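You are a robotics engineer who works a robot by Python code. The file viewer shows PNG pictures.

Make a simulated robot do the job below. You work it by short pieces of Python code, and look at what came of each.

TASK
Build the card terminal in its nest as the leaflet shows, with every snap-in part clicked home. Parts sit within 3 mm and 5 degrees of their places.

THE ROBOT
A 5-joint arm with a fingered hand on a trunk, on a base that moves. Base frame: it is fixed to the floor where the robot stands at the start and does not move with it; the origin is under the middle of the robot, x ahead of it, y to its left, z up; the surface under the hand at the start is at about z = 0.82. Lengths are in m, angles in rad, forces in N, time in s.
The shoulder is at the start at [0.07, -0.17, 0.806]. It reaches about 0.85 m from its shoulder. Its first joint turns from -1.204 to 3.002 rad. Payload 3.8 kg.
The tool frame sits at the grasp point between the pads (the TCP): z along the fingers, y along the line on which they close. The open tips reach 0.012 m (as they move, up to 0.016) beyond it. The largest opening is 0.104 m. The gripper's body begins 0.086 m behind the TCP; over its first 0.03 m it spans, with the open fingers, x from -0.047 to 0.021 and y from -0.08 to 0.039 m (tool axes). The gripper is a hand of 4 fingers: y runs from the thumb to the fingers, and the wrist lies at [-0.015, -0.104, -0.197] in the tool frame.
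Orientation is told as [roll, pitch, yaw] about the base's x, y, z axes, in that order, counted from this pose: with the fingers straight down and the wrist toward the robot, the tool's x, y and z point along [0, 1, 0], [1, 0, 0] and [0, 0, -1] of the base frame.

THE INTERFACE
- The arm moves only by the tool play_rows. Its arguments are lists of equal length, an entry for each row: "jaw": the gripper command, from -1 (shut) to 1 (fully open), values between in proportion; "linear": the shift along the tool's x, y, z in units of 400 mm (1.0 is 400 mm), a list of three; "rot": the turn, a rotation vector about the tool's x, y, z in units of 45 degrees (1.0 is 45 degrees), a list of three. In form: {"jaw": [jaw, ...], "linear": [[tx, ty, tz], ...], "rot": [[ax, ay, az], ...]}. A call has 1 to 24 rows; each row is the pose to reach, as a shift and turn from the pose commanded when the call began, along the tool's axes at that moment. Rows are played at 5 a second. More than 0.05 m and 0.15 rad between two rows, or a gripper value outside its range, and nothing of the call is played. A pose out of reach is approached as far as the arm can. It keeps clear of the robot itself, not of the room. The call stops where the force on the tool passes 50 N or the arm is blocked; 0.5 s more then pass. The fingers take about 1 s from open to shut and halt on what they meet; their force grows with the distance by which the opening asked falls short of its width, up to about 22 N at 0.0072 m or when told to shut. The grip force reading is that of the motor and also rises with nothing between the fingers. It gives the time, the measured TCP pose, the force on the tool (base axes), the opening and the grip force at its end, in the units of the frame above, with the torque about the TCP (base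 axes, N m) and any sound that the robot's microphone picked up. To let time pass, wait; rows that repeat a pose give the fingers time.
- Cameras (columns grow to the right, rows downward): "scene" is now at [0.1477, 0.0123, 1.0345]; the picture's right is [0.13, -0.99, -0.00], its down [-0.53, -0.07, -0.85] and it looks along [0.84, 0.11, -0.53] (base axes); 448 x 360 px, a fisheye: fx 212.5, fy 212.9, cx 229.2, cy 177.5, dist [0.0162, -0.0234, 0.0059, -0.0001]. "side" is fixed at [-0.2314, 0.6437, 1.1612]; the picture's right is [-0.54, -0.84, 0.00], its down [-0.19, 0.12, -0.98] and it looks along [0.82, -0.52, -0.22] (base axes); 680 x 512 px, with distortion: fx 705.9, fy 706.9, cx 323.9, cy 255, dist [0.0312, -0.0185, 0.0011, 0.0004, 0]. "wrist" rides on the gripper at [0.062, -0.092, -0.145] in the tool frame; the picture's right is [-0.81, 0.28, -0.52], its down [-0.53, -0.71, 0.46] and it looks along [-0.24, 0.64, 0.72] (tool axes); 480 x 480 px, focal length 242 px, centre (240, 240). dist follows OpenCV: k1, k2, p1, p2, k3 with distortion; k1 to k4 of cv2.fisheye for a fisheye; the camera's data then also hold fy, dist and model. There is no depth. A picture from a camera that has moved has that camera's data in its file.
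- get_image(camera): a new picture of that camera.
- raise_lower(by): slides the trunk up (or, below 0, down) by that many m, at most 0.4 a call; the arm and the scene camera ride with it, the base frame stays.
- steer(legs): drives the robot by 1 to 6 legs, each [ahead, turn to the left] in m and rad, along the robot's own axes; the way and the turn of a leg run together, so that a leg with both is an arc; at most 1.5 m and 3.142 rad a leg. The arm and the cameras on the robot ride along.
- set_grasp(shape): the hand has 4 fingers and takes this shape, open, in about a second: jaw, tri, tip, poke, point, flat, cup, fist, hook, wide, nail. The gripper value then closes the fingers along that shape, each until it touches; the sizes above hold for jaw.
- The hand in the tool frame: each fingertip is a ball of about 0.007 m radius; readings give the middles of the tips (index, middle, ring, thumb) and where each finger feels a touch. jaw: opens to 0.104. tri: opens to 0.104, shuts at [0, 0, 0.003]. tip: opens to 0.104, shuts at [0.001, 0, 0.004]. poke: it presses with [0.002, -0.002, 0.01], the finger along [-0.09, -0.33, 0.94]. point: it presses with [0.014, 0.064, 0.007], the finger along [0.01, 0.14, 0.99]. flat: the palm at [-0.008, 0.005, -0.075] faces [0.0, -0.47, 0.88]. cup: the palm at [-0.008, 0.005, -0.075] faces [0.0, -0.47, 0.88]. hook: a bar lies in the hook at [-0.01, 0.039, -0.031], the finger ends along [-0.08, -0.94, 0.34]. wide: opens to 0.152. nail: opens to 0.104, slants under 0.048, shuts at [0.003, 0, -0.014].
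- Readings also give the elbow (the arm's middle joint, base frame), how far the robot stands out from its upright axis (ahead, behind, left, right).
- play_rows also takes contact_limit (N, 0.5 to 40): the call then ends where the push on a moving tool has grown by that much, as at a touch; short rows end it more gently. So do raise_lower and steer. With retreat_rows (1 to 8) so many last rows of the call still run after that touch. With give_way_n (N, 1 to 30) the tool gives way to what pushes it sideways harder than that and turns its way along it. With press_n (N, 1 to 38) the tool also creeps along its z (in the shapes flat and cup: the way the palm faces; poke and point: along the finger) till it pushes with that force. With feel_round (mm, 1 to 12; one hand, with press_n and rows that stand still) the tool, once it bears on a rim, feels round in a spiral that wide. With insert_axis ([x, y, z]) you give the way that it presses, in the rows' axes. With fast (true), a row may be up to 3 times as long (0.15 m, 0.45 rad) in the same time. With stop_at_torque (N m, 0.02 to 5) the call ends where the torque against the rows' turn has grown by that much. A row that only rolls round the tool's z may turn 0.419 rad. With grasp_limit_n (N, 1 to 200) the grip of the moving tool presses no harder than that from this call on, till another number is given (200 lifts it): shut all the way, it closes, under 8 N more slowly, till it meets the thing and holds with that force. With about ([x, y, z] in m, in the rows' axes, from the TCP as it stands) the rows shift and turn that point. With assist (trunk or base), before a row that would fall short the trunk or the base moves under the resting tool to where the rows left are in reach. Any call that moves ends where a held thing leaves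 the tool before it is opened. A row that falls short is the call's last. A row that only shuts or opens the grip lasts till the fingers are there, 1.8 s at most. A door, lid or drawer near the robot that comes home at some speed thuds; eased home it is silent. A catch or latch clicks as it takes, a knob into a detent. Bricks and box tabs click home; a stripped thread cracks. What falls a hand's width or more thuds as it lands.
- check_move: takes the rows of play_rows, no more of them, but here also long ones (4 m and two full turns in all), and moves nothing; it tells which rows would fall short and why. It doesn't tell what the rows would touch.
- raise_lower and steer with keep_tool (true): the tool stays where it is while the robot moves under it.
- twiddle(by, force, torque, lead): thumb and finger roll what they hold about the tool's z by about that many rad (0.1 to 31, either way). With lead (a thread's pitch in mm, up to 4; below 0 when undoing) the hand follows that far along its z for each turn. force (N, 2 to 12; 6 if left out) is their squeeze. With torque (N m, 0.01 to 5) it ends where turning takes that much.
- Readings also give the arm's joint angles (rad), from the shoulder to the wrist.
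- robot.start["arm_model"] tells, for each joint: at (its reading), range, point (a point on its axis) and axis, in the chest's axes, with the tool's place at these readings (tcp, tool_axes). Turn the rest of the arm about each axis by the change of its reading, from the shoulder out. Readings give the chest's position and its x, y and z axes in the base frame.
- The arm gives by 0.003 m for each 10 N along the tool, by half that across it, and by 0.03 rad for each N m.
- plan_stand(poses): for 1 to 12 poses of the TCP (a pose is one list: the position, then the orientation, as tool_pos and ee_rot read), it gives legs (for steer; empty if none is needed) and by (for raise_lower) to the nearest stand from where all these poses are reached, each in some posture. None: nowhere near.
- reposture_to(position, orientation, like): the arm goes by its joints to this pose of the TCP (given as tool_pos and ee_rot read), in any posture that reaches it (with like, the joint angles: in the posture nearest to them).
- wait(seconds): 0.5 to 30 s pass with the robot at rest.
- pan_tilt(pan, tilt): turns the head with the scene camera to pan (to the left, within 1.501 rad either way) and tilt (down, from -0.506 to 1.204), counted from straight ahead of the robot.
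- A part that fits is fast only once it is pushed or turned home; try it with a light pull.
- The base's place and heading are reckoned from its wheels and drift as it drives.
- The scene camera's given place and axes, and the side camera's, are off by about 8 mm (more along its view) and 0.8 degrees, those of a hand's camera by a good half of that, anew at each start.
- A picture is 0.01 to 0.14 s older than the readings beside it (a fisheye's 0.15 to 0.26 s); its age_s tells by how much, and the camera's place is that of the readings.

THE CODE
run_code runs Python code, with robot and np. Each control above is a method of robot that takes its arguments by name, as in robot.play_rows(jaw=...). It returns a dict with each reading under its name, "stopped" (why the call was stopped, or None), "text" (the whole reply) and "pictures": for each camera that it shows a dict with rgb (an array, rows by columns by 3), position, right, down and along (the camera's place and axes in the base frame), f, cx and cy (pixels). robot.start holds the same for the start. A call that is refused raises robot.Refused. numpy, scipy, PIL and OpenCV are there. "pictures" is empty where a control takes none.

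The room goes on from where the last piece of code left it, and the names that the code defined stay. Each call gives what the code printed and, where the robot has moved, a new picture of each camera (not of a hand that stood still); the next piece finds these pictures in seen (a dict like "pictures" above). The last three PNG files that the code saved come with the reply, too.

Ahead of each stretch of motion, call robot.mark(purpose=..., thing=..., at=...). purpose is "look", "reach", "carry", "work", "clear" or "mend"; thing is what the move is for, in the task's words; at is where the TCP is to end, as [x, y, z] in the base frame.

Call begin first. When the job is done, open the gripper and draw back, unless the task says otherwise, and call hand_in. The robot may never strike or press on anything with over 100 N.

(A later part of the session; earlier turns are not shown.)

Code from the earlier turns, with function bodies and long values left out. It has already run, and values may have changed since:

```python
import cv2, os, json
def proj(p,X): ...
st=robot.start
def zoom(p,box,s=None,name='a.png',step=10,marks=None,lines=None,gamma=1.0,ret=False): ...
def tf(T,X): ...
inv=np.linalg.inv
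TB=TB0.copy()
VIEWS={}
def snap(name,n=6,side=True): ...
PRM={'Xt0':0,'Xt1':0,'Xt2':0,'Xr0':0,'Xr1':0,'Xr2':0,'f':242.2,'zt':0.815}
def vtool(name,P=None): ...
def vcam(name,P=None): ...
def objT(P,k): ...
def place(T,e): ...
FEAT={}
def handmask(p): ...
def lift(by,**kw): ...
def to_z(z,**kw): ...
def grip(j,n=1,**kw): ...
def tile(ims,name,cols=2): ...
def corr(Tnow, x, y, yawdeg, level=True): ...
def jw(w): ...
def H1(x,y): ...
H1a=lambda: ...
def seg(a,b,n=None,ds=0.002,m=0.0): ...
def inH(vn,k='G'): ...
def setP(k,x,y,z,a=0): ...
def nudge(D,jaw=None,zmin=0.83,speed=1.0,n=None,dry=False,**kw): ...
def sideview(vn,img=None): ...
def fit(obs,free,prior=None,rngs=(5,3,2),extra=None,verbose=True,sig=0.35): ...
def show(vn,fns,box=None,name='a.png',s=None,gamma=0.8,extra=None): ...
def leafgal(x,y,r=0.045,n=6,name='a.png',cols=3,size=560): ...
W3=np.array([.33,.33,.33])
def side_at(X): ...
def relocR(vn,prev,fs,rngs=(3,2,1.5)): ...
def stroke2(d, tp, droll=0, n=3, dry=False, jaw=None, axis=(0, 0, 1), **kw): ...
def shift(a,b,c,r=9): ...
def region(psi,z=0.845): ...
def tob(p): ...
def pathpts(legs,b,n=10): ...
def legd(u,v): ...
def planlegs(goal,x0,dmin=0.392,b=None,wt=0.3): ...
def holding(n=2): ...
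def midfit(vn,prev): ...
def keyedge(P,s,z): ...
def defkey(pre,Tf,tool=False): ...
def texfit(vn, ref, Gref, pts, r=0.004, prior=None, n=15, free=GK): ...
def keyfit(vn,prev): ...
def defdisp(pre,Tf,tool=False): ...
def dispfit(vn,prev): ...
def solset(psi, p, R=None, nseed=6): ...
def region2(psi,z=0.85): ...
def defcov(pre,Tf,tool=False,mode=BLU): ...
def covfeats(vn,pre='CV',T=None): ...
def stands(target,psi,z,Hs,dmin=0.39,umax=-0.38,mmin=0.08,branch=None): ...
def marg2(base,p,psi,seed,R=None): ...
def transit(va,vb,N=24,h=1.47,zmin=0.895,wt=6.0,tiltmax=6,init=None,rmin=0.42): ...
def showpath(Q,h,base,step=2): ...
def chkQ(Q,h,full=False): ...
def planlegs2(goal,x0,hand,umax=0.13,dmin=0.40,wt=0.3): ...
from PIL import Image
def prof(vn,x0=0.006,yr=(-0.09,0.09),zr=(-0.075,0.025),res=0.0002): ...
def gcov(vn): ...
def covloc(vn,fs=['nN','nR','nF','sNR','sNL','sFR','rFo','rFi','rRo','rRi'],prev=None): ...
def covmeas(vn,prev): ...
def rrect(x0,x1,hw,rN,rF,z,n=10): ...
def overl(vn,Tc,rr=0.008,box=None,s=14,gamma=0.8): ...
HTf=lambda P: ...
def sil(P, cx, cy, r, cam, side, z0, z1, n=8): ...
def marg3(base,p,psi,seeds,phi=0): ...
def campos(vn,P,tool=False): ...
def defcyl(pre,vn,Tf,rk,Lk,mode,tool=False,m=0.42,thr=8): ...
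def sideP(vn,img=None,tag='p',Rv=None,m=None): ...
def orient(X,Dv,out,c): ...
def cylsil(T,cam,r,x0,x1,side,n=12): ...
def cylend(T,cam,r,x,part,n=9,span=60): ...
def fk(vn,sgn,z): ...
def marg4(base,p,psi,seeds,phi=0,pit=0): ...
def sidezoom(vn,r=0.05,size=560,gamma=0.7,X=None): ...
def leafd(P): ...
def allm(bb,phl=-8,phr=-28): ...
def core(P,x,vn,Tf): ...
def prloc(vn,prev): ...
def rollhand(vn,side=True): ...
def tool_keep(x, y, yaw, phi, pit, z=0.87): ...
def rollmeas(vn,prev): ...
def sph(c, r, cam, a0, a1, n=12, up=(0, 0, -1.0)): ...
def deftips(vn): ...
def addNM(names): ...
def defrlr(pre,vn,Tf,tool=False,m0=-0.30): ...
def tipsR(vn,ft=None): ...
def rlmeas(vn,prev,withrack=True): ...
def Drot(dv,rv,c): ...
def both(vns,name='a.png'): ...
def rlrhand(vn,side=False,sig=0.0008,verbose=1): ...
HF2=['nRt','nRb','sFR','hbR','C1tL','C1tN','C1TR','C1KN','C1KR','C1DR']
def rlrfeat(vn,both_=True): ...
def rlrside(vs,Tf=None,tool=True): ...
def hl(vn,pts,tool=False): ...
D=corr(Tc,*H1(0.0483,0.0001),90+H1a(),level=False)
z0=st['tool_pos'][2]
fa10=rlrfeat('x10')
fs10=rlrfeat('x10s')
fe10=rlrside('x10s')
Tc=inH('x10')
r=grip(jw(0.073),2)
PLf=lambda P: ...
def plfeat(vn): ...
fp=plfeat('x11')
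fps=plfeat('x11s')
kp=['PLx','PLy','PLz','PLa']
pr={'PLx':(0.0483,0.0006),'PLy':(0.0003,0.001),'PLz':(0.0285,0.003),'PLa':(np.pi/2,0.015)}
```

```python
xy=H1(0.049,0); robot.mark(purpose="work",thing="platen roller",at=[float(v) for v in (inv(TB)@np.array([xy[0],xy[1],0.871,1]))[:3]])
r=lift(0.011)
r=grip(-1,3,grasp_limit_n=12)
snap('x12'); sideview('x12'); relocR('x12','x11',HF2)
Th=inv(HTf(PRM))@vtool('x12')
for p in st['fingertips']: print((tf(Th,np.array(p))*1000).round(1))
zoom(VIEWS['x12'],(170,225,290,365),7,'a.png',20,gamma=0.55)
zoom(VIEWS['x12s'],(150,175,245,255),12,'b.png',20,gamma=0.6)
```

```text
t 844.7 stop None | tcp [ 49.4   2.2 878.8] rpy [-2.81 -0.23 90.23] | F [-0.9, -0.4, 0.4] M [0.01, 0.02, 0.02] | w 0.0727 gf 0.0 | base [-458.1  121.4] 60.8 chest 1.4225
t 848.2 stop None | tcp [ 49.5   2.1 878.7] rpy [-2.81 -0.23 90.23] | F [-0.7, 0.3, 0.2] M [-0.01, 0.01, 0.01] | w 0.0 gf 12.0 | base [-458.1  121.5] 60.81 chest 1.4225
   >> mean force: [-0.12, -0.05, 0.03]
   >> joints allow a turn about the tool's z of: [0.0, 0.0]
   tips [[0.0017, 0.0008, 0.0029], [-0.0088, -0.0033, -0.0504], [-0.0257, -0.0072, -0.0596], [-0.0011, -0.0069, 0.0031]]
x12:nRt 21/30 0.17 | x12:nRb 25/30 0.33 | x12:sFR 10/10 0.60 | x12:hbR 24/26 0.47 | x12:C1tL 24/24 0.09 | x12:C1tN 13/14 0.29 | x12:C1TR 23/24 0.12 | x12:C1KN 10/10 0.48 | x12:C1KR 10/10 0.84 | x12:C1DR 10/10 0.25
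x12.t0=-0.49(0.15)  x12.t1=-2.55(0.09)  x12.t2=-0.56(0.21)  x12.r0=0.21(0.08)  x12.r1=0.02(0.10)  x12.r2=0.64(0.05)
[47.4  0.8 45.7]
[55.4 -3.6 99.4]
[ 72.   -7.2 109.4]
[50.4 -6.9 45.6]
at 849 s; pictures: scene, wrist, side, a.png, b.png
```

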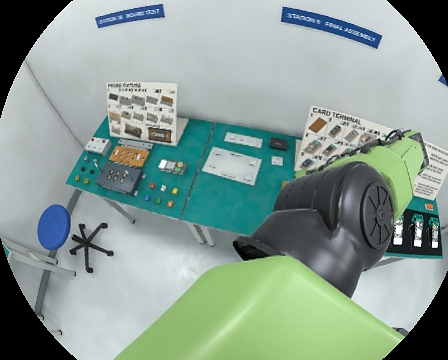

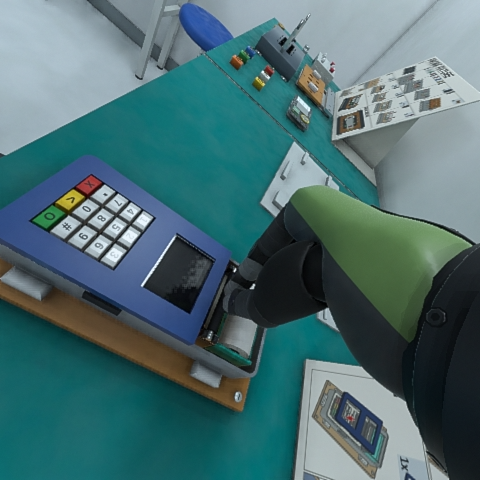

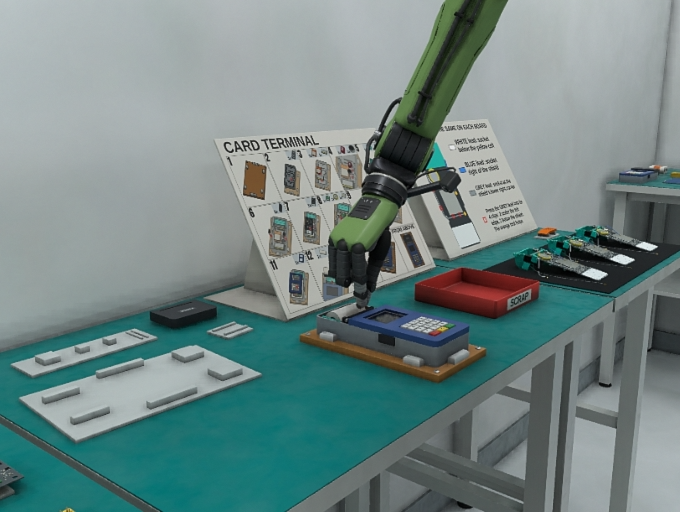

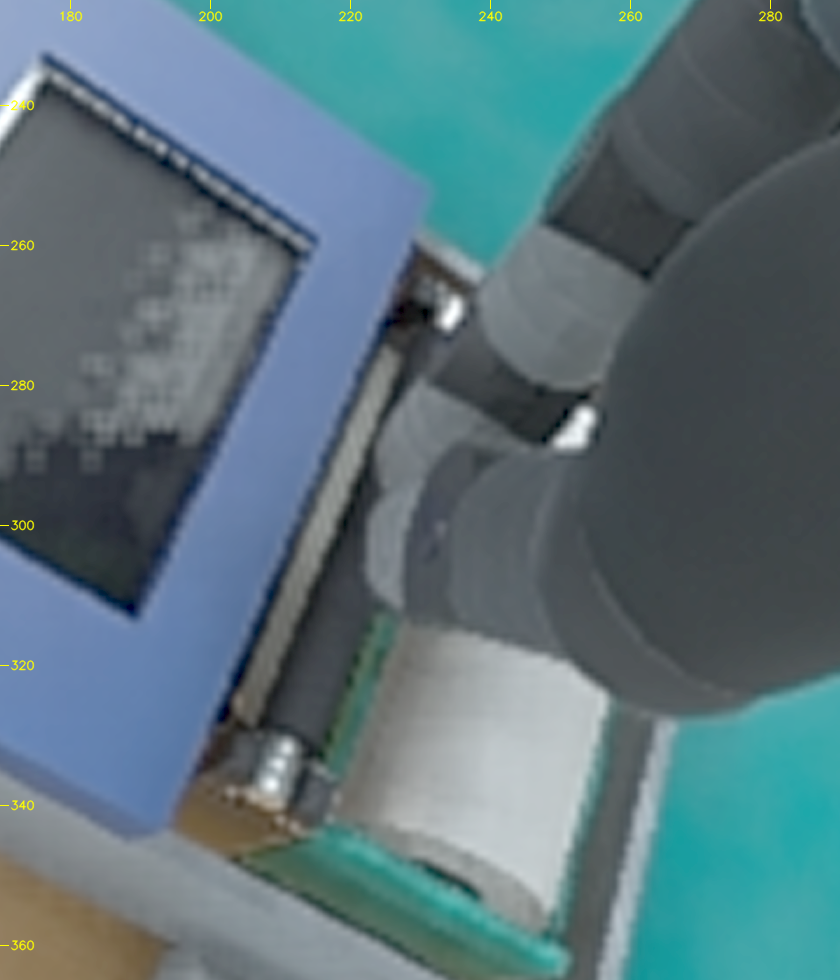

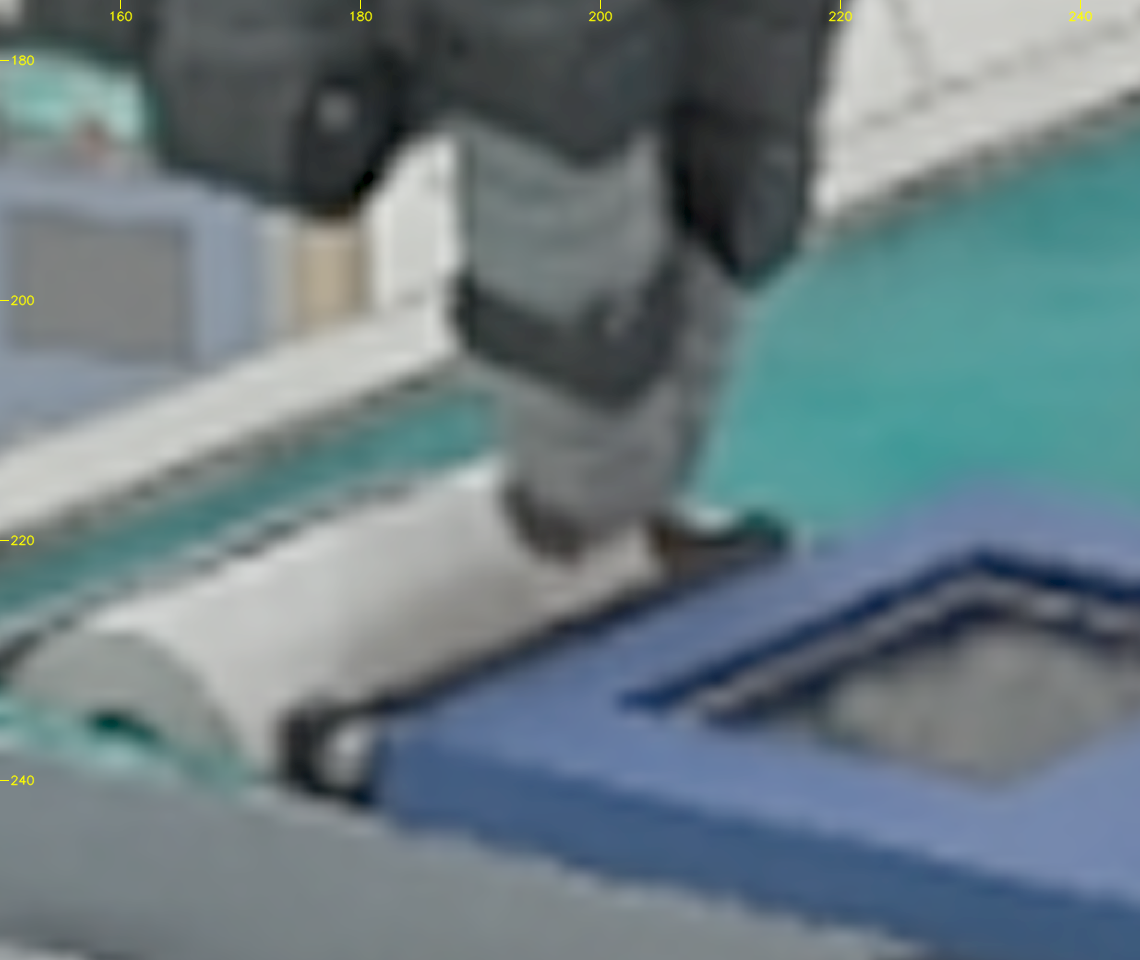

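```python
r=lift(-0.012,contact_limit=8); print(r['stopped']); print([l for l in r['text'].split('\n') if 'sound' in l.lower() or 'snap' in l.lower() or 'click' in l.lower()]); print(st['fingertips'])
snap('x13'); sideview('x13')
zoom(VIEWS['x13'],(170,225,290,365),7,'a.png',20,gamma=0.55)
zoom(VIEWS['x13s'],(150,175,245,255),12,'b.png',20,gamma=0.6)
```

```text
t 850.0 stop the force on the tool changed by as much as was asked; the commanded pose is now the measured one | tcp [ 48.1   2.3 873.8] rpy [-2.86 -0.29 90.11] | F [-1.4, -0.6, 5.2] M [-0.05, -0.03, 0.02] | w 0.0 gf 12.4 | base [-458.2  121.6] 60.81 chest 1.4198
   >> heard: snap
   >> stopped: the force on the tool changed by as much as was asked; the commanded pose is now the measured one
the force on the tool changed by as much as was asked; the commanded pose is now the measured one
['heard: snap']
[[0.0019, 0.002, 0.0042], [-0.0088, -0.0038, -0.0505], [-0.0248, -0.0062, -0.0581], [-0.0006, -0.0073, 0.0042]]
at 851 s; pictures: scene, wrist, side, a.png, b.png
```

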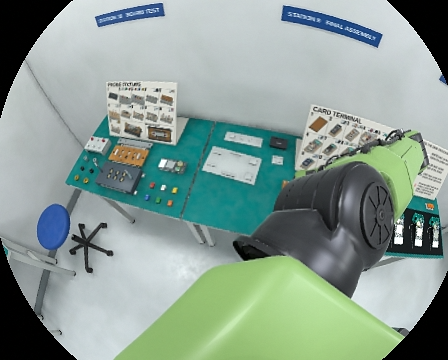

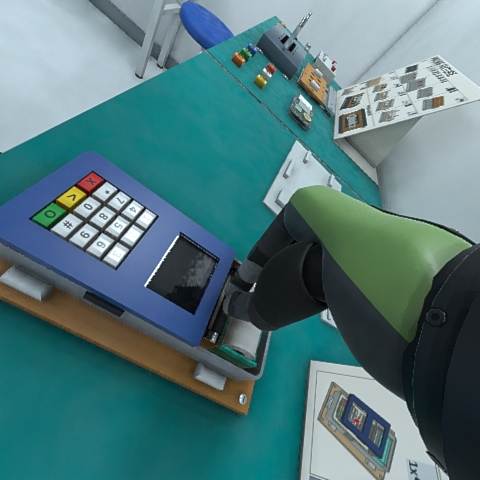

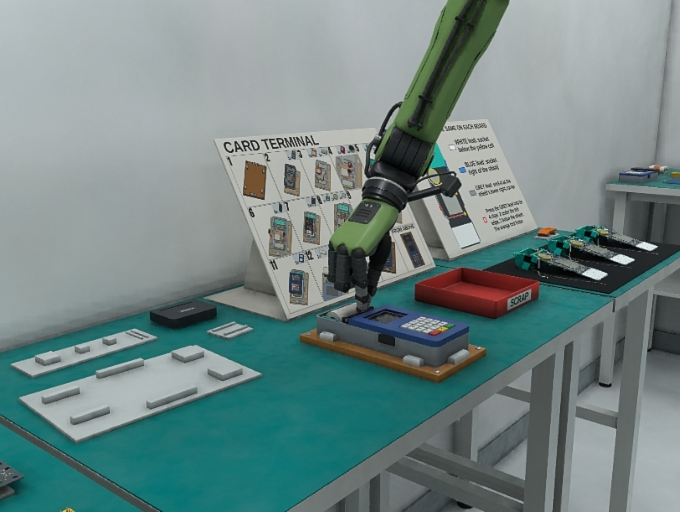

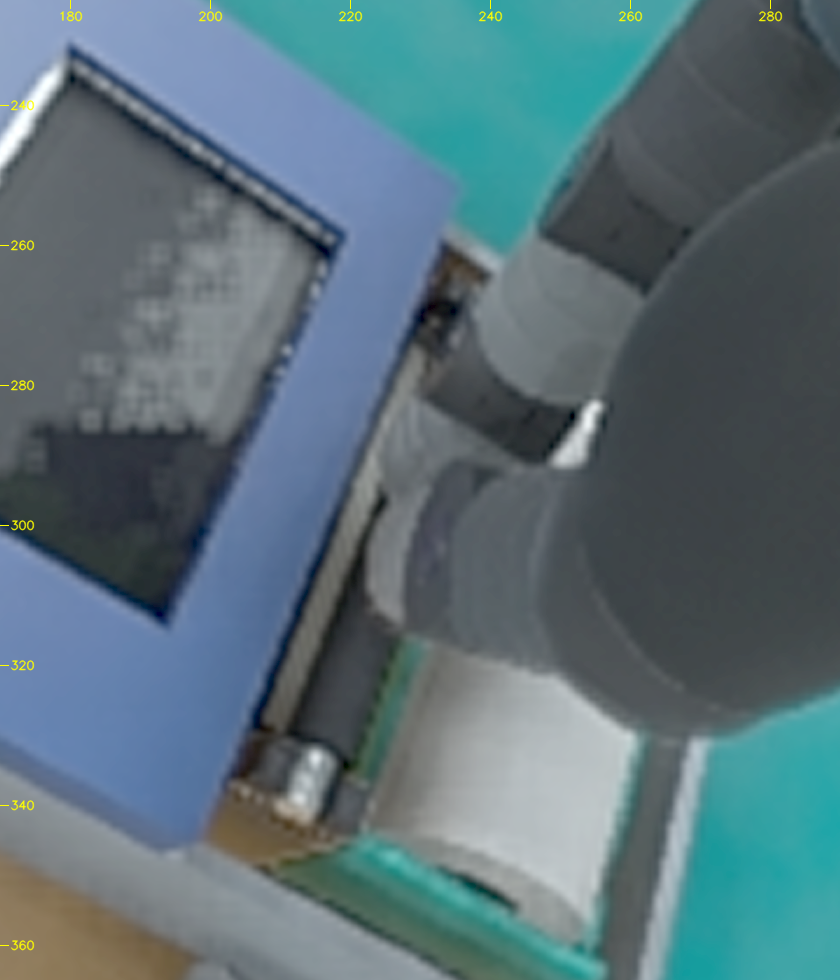

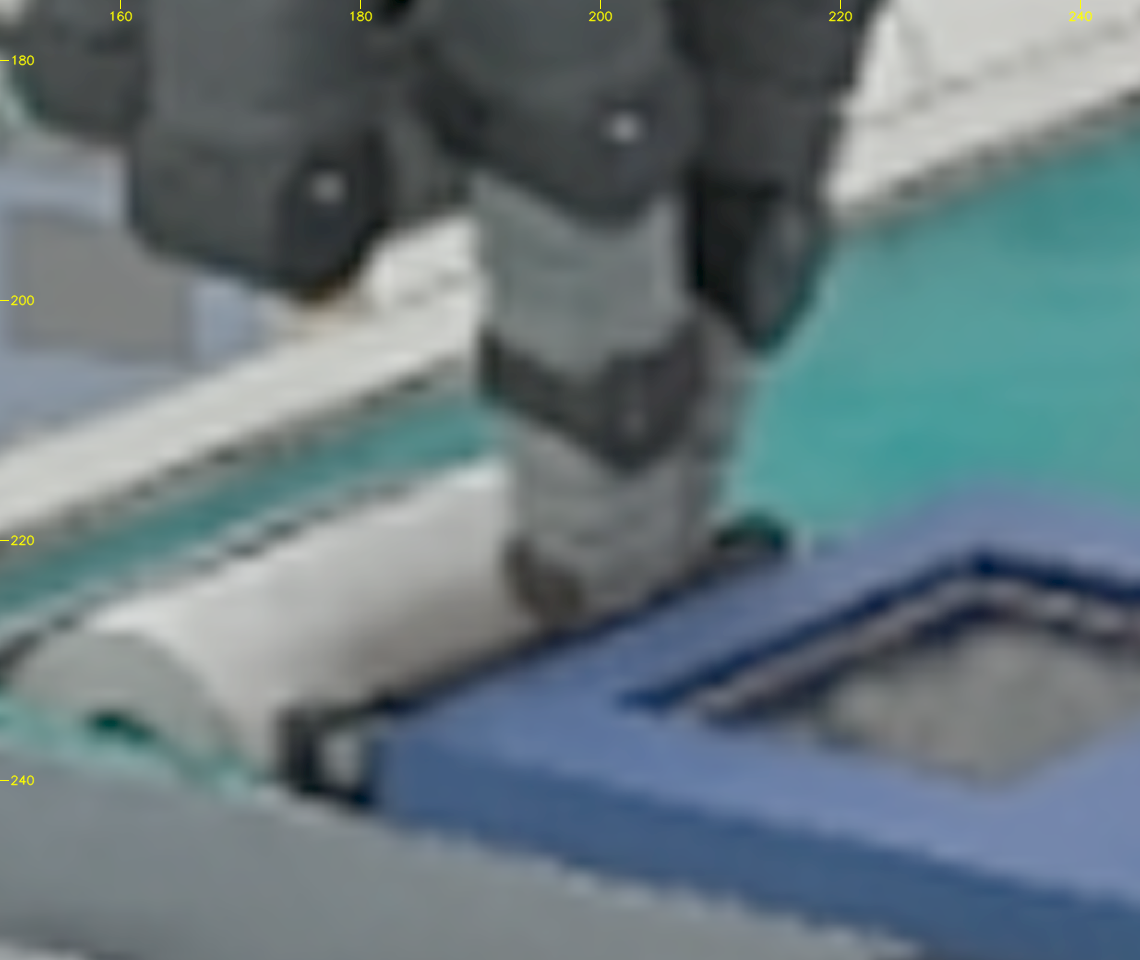

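```python
X=np.array([0.305,0.099,0.832])
L=[]
for vn,p in VIEWS.items():
    if 'side_of' in p or 'st' not in p: continue
    try: c=vcam(vn)
    except Exception as e: continue
    q=proj(c,X); d=np.linalg.norm(c['position']-X)
    if (X-c['position'])@c['along']>0 and 20<q[0]<460 and 20<q[1]<460:
        hm=handmask(p); ii=q.round().astype(int)
        L.append((round(d,3),vn,q.round(0).tolist(),int(hm[ii[1],ii[0]]>0),((c['position']-X)*1000).round(0).tolist()))
for l in sorted(L)[:45]: print(l)
```

```text
(np.float64(0.211), 'x2', [351.0, 327.0], 1, [-92.0, 96.0, 164.0])
(np.float64(0.212), 'x4', [352.0, 325.0], 1, [-93.0, 96.0, 164.0])
(np.float64(0.213), 'x3', [352.0, 324.0], 1, [-94.0, 96.0, 165.0])
(np.float64(0.214), 'x1', [350.0, 328.0], 1, [-94.0, 97.0, 167.0])
(np.float64(0.215), 'x5', [351.0, 327.0], 1, [-93.0, 98.0, 167.0])
(np.float64(0.216), 'x6', [351.0, 327.0], 1, [-94.0, 98.0, 168.0])
(np.float64(0.232), 'x0', [338.0, 334.0], 1, [-97.0, 97.0, 187.0])
(np.float64(0.256), 'w3', [295.0, 344.0], 0, [-173.0, -101.0, 159.0])
(np.float64(0.256), 'w4', [296.0, 343.0], 0, [-174.0, -101.0, 158.0])
(np.float64(0.259), 'w5', [288.0, 344.0], 0, [-171.0, -101.0, 167.0])
(np.float64(0.27), 'w2', [275.0, 352.0], 0, [-174.0, -95.0, 184.0])
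(np.float64(0.311), 'u1', [323.0, 237.0], 1, [-206.0, 174.0, 154.0])
(np.float64(0.312), 'u2', [323.0, 237.0], 1, [-207.0, 175.0, 155.0])
(np.float64(0.314), 'u3', [318.0, 239.0], 1, [-207.0, 174.0, 161.0])
(np.float64(0.315), 'd4', [322.0, 192.0], 1, [-285.0, 26.0, 133.0])
(np.float64(0.32), 'd5', [315.0, 197.0], 1, [-285.0, 25.0, 144.0])
(np.float64(0.322), 'd3', [315.0, 199.0], 1, [-285.0, 27.0, 146.0])
(np.float64(0.322), 'u0', [308.0, 246.0], 1, [-205.0, 173.0, 178.0])
(np.float64(0.333), 'e2', [428.0, 429.0], 1, [-290.0, -64.0, 151.0])
(np.float64(0.333), 'e3', [429.0, 429.0], 1, [-290.0, -64.0, 151.0])
(np.float64(0.343), 'e1', [405.0, 426.0], 0, [-290.0, -65.0, 171.0])
(np.float64(0.36), 'g2', [123.0, 35.0], 0, [-294.0, -153.0, 142.0])
(np.float64(0.369), 'w6', [207.0, 356.0], 0, [-169.0, -101.0, 311.0])
(np.float64(0.376), 't2', [320.0, 197.0], 1, [-290.0, 178.0, 160.0])
(np.float64(0.376), 't3', [320.0, 197.0], 1, [-290.0, 178.0, 160.0])
(np.float64(0.376), 't4', [319.0, 198.0], 1, [-291.0, 177.0, 161.0])
(np.float64(0.377), 't6', [319.0, 199.0], 1, [-290.0, 178.0, 163.0])
(np.float64(0.378), 'd2', [269.0, 236.0], 1, [-288.0, 30.0, 244.0])
(np.float64(0.378), 't5', [319.0, 198.0], 1, [-291.0, 178.0, 163.0])
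(np.float64(0.378), 't7', [319.0, 199.0], 1, [-290.0, 178.0, 163.0])
(np.float64(0.379), 'e5', [357.0, 299.0], 1, [-324.0, -65.0, 185.0])
(np.float64(0.379), 'g1', [119.0, 71.0], 0, [-290.0, -154.0, 190.0])
(np.float64(0.38), 's10', [376.0, 245.0], 1, [-235.0, 265.0, 138.0])
(np.float64(0.381), 's11', [375.0, 245.0], 1, [-237.0, 263.0, 139.0])
(np.float64(0.381), 't1', [320.0, 198.0], 1, [-293.0, 181.0, 162.0])
(np.float64(0.382), 's12', [371.0, 248.0], 1, [-238.0, 261.0, 145.0])
(np.float64(0.384), 's9', [369.0, 249.0], 1, [-235.0, 266.0, 148.0])
(np.float64(0.385), 'i6', [198.0, 126.0], 0, [-350.0, -29.0, 158.0])
(np.float64(0.385), 'i7', [206.0, 126.0], 0, [-352.0, -32.0, 153.0])
(np.float64(0.388), 's8', [361.0, 255.0], 1, [-232.0, 266.0, 161.0])
(np.float64(0.389), 'e4', [341.0, 420.0], 0, [-291.0, -64.0, 249.0])
(np.float64(0.389), 'i5', [178.0, 132.0], 0, [-341.0, -24.0, 187.0])
(np.float64(0.392), 't0', [303.0, 211.0], 1, [-289.0, 178.0, 195.0])
(np.float64(0.396), 'x7', [273.0, 380.0], 0, [-93.0, 96.0, 373.0])
(np.float64(0.405), 'i8', [192.0, 150.0], 0, [-352.0, -32.0, 197.0])
at 851 s; pictures: none, as the robot has not moved
```

```python
ims=[]
for vn in ['w3','w5','w2','w6','x7','i6']:
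    c=vcam(vn); q=proj(c,X); d=np.linalg.norm(c['position']-X); h=int(0.065*242/d*1.15); u,v=q.astype(int)
    o=zoom(VIEWS[vn],(u-h,v-h,u+h,v+h),570/(2*h),None,20,gamma=0.5,ret=True); cv2.putText(o,vn,(250,40),0,0.7,(255,255,0),1); ims.append(o)
tile(ims,'a.png',3)
Image.fromarray(sidezoom('x13',0.075,1000,0.5,X=X)).save('b.png')
```

```text
at 851 s; pictures: a.png, b.png
```

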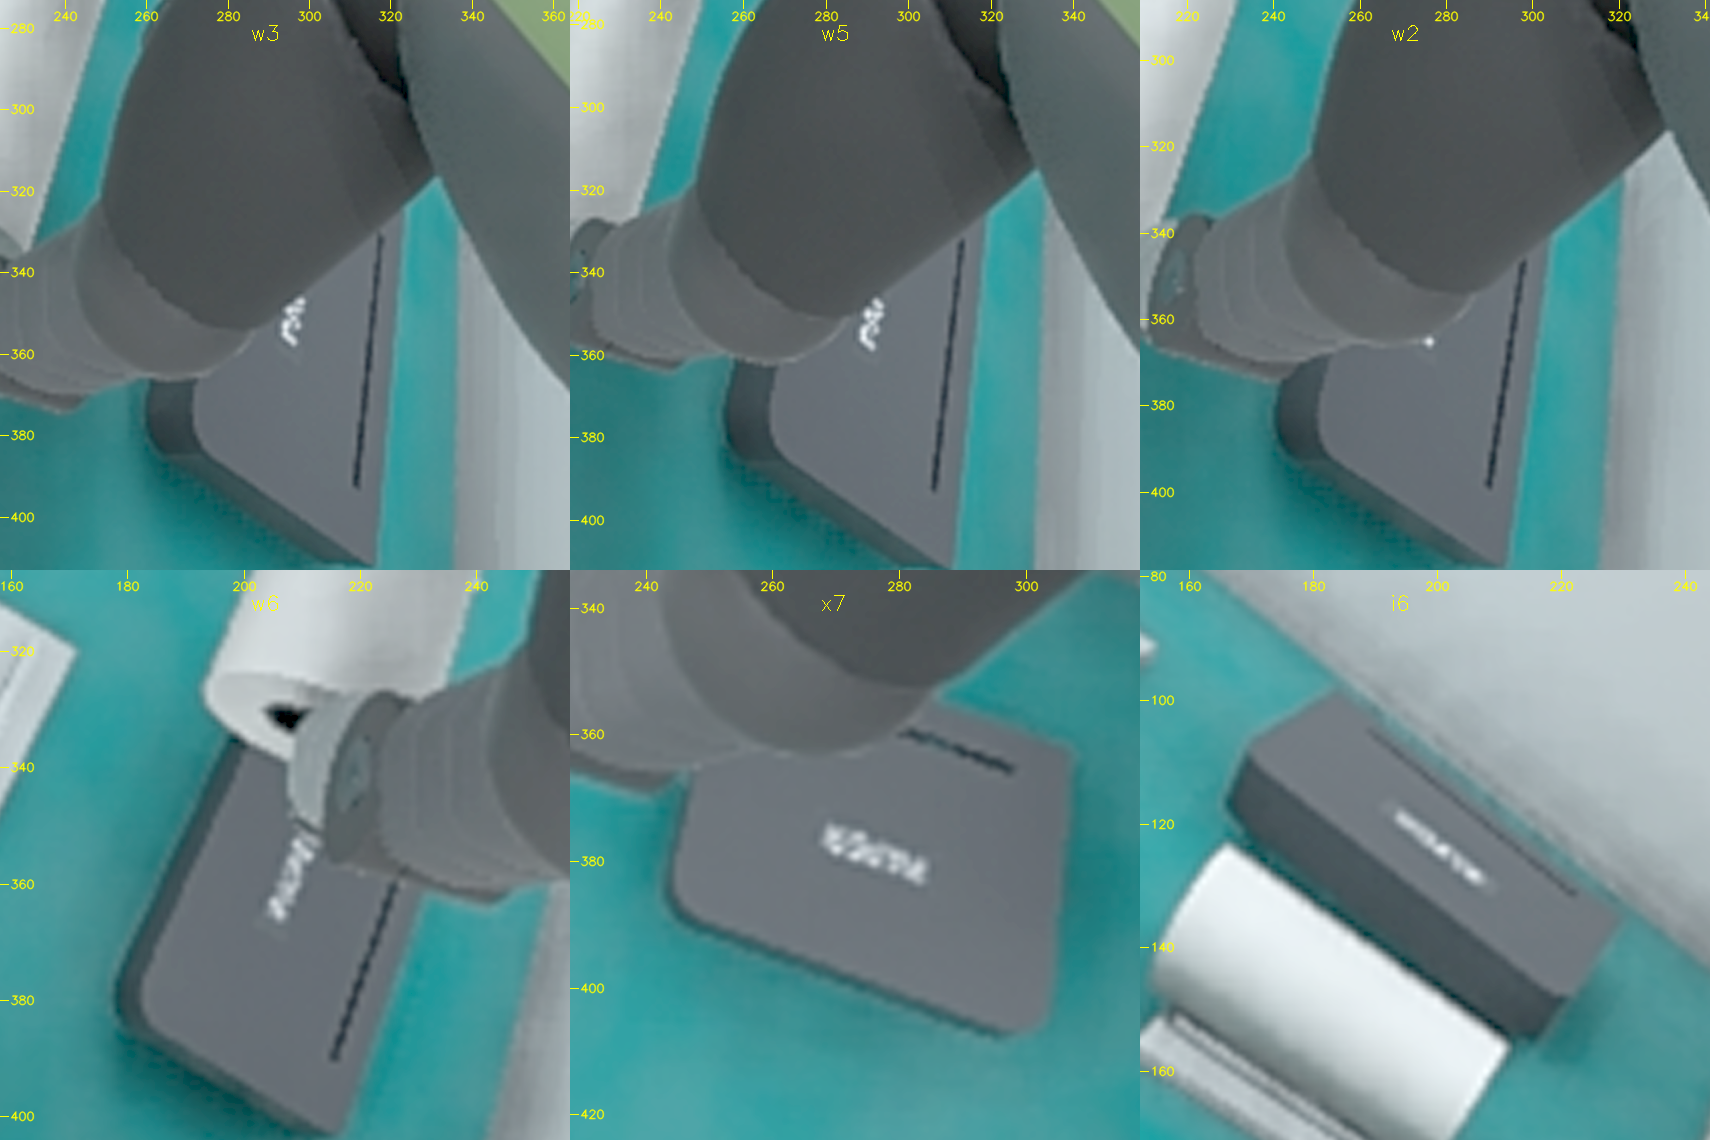

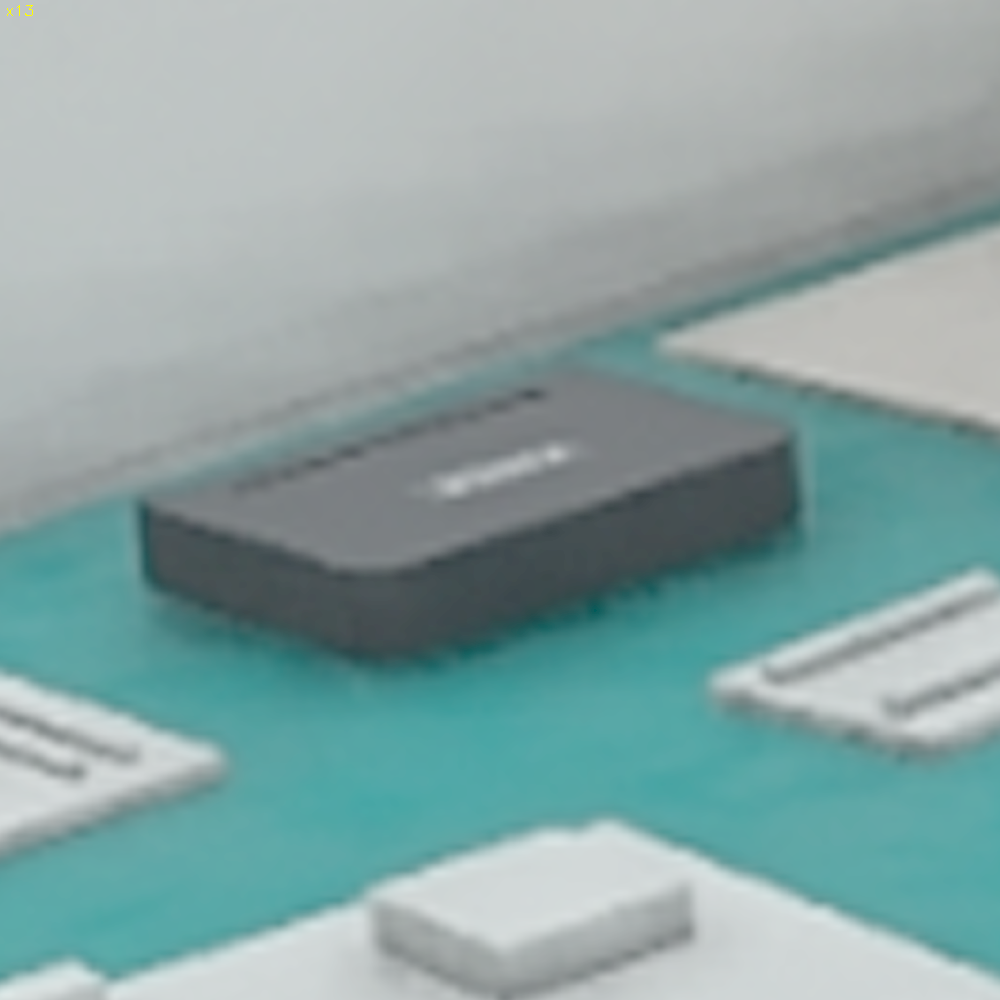

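```python
leafgal(0.155,0.045,r=0.05,n=6,name='a.png',cols=3,size=570)
leafgal(0.245,0.045,r=0.05,n=6,name='b.png',cols=3,size=570)
```

```text
(0.172, 'c4', array([ 88., 100.]), array([ 149.,  104., -134.]))
(0.172, 'c5', array([89., 93.]), array([ 157.,  105., -126.]))
(0.172, 'c6', array([98., 87.]), array([ 158.,  105., -123.]))
(0.173, 'c7', array([98., 89.]), array([ 158.,  106., -124.]))
(0.186, 'c3', array([ 86., 123.]), array([ 149.,  103., -154.]))
(0.205, 'c8', array([ 88., 138.]), array([ 158.,  107., -170.]))
(0.138, 'b3', array([359., 469.]), array([ 155.,  -36., -124.]))
(0.139, 'b4', array([356., 469.]), array([ 155.,  -36., -125.]))
(0.161, 'b2', array([318., 457.]), array([ 155.,  -35., -155.]))
(0.161, 'b5', array([318., 458.]), array([ 155.,  -35., -155.]))
(0.171, 'f6', array([466., 197.]), array([ 182.,  -71., -133.]))
(0.182, 'f5', array([412., 184.]), array([ 182.,  -56., -125.]))
at 851 s; pictures: a.png, b.png
```

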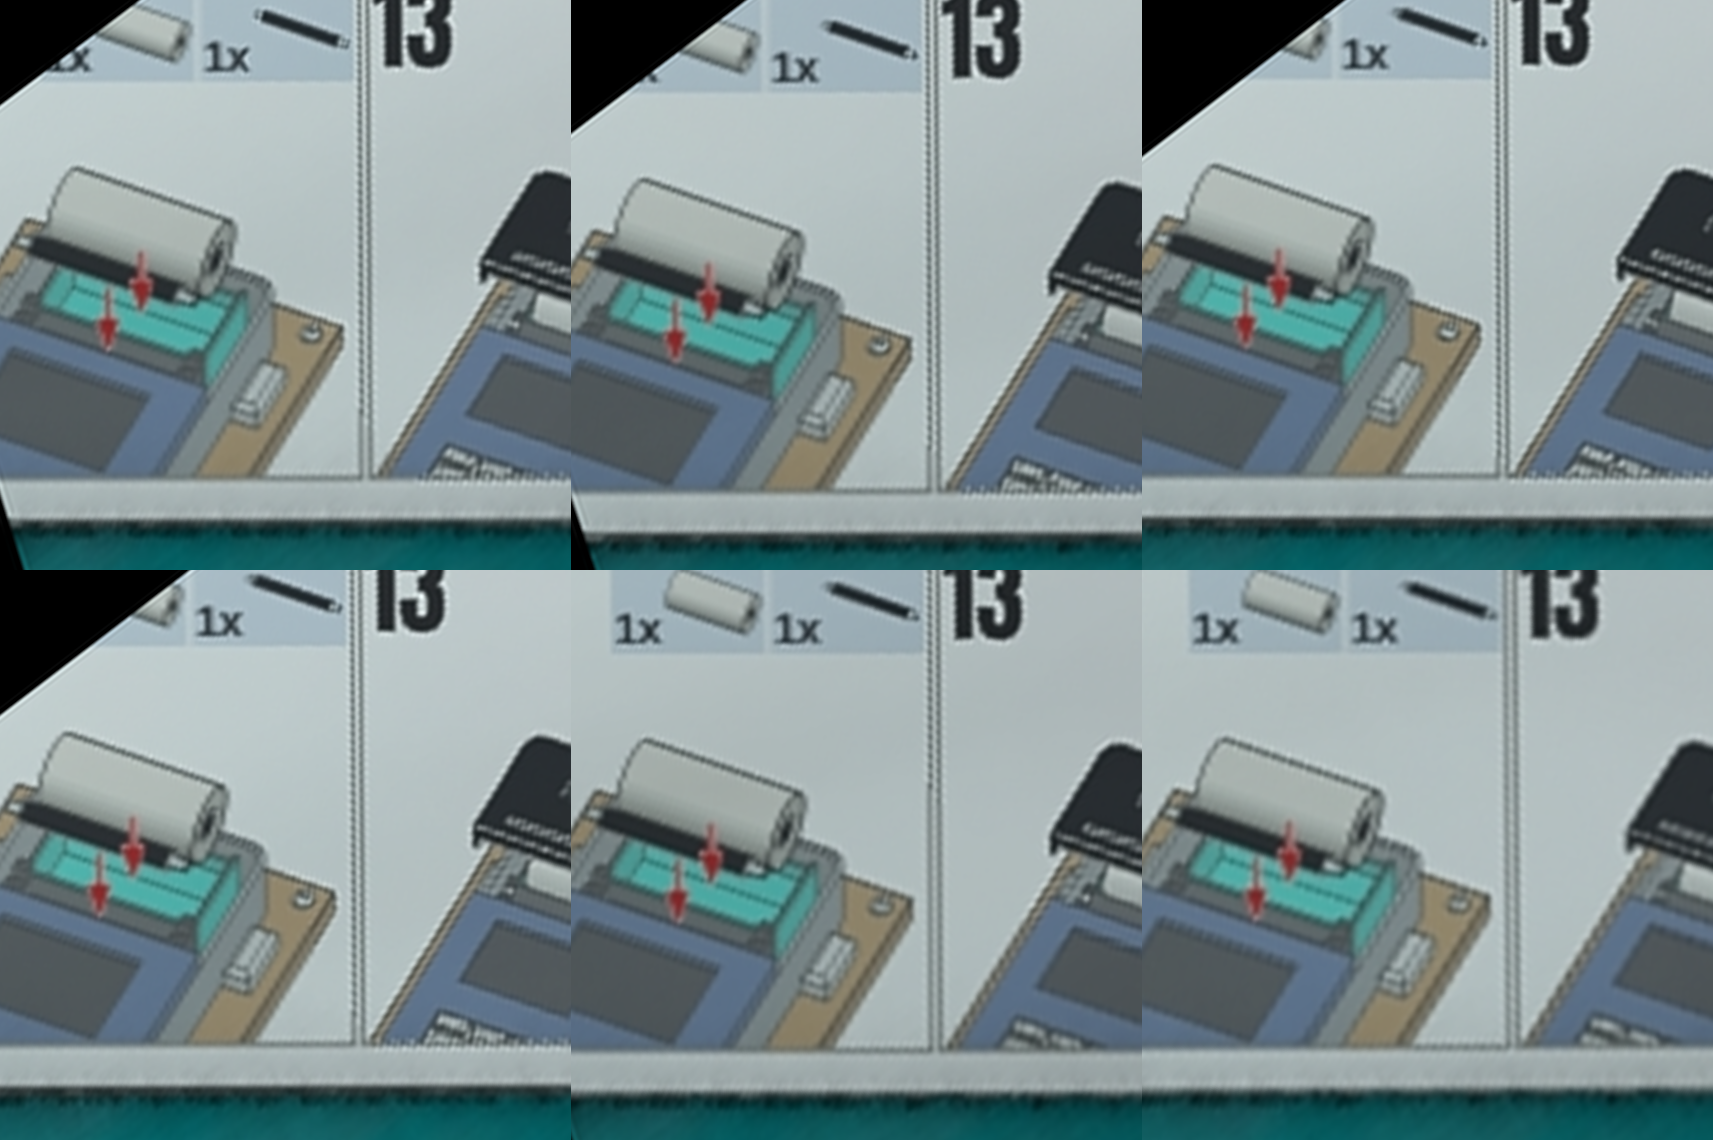

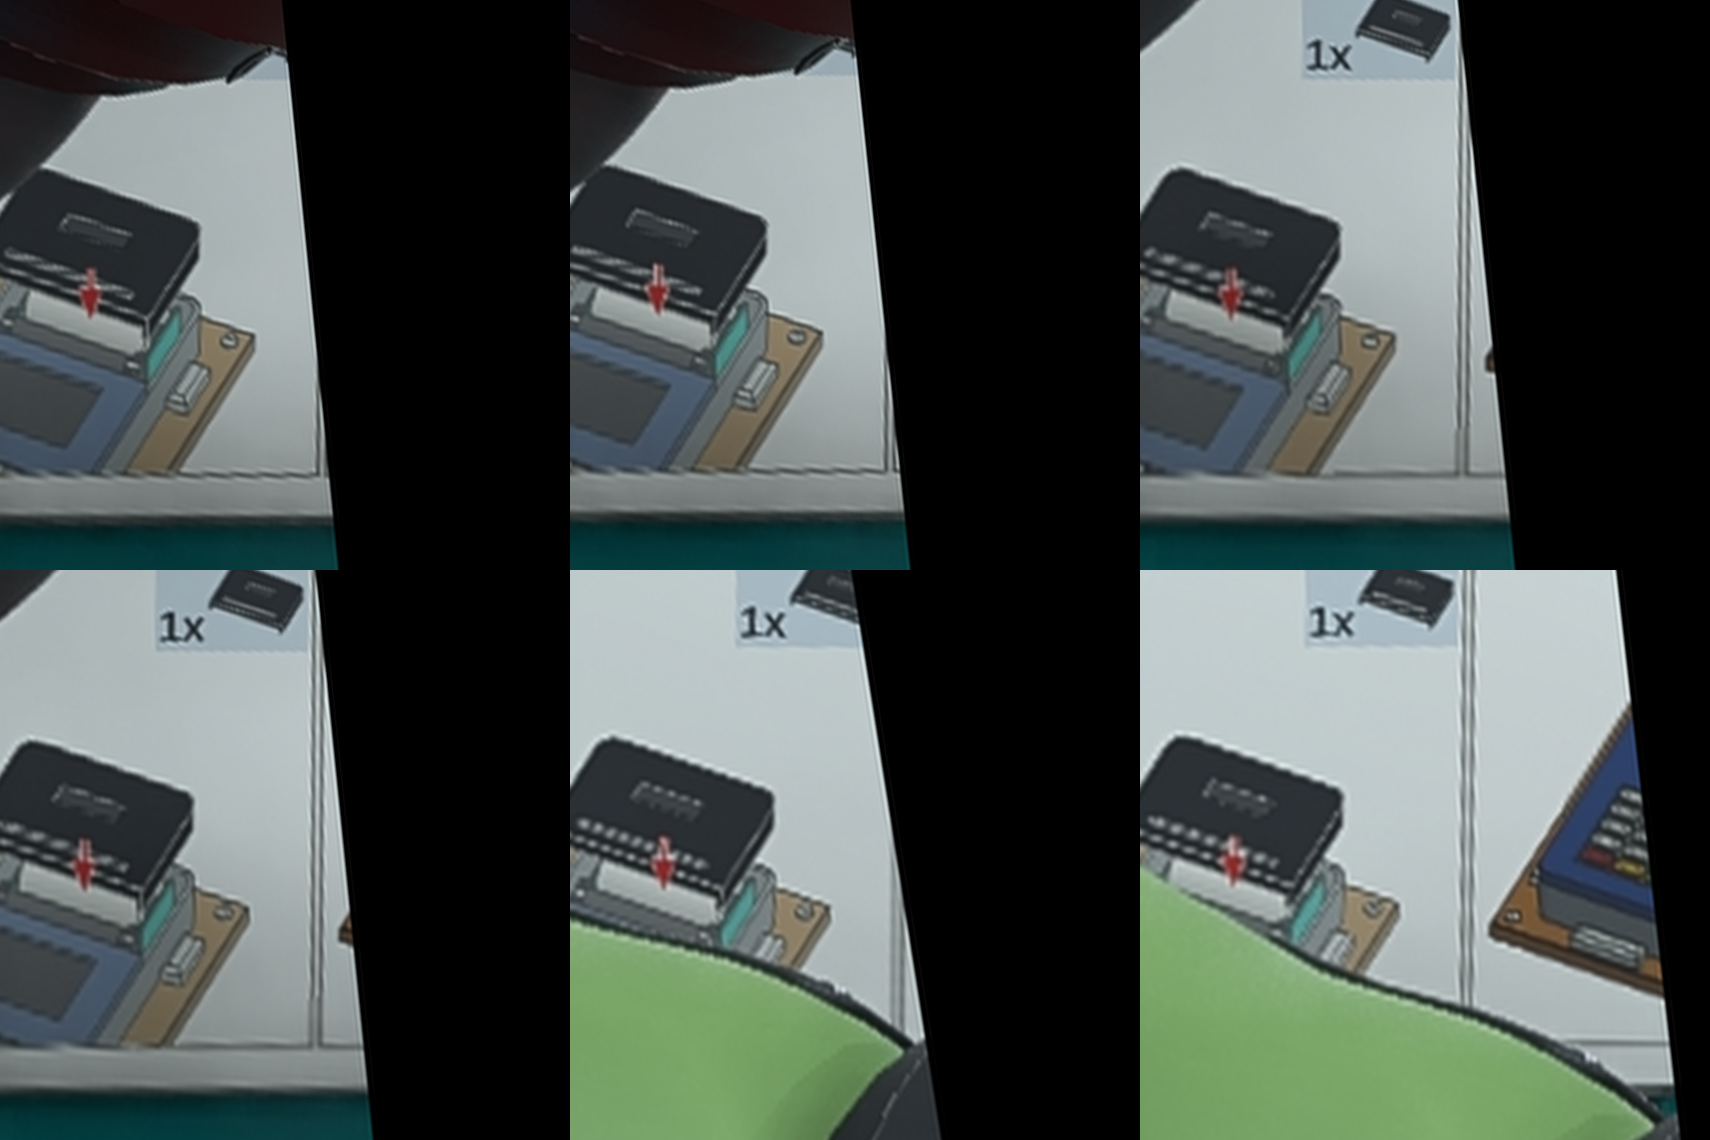

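```python
print([k for k in PRM if k.startswith('LD')],[k for k in FEAT if k.startswith('ld')])
setP('LD',0.305,0.099,0.8195+0.018,180); PRM.update(LDL=0.060,LDW=0.084,LDS=0.014,LDs=0.0235,LDw=0.060)
GRN=np.array([0.3,-0.6,-0.3])   # grey inside, green outside
def deflid(pre,Tf,tool=False):
    ex=('tool',) if tool else ()
    def E(P,z,s):
        L,W=P['LDL']/2,P['LDW']/2
        ab={'F':((L,-W+0.011),(L,W-0.011),16),'L':((L-0.011,W),(-L+0.003,W),12),'N':((-L,W-0.003),(-L,-W+0.003),18),'R':((-L+0.003,-W),(L-0.011,-W),12)}[s]
        return seg((*ab[0],z),(*ab[1],z),ab[2])
    for s in 'FLNR':
        FEAT[pre+'t'+s]=((lambda P,s=s: place(Tf(P),E(P,0,s))),np.array([0.5,-0.5,0]),6)+ex      # top against the mat
        FEAT[pre+'T'+s]=((lambda P,s=s: place(Tf(P),E(P,0,s))),np.array(W3),6)+ex                # top against the skirt
        FEAT[pre+'b'+s]=((lambda P,s=s: place(Tf(P),E(P,-P['LDS'],s))),np.array([0,-0.6,-0.4]),6)+ex   # skirt against the mat
        FEAT[pre+'g'+s]=((lambda P,s=s: place(Tf(P),E(P,0,s))),'grad',6)+ex
        FEAT[pre+'h'+s]=((lambda P,s=s: place(Tf(P),E(P,-P['LDS'],s))),'grad',6)+ex
    FEAT[pre+'slot']=((lambda P: place(Tf(P),seg((-P['LDs'],-0.026,0),(-P['LDs'],0.026,0),14))),'valley',8)+ex
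deflid('ld',lambda P: objT(P,'LD'))
def lidfeats(vn,pre='ld',T=None,tool=False):
    c=tf(inv(objT(PRM,'LD') if T is None else T),campos(vn,PRM,tool)); out=[]
    for s,o in zip('FLNR',[c[0]>0.03+0.015,c[1]>0.042+0.015,c[0]<-0.03-0.015,c[1]<-0.042-0.015]): out+=([pre+'T'+s,pre+'b'+s] if s!='N' else []) if o else [pre+'t'+s]
    return out+[pre+'slot']
Rv,m=side_at(X); sv=sideP('x13',tag='l',Rv=Rv,m=m)
ims=[show(v,lidfeats(v),name=None,gamma=0.55,s=None) for v in ['w2','w3','x0','i6',sv]]
ims=[cv2.resize(o,None,fx=min(570/o.shape[1],570/o.shape[0]),fy=min(570/o.shape[1],570/o.shape[0]),interpolation=cv2.INTER_AREA) for o in ims]
tile(ims,'a.png',3)
```

```text
[] []
at 851 s; pictures: a.png
```

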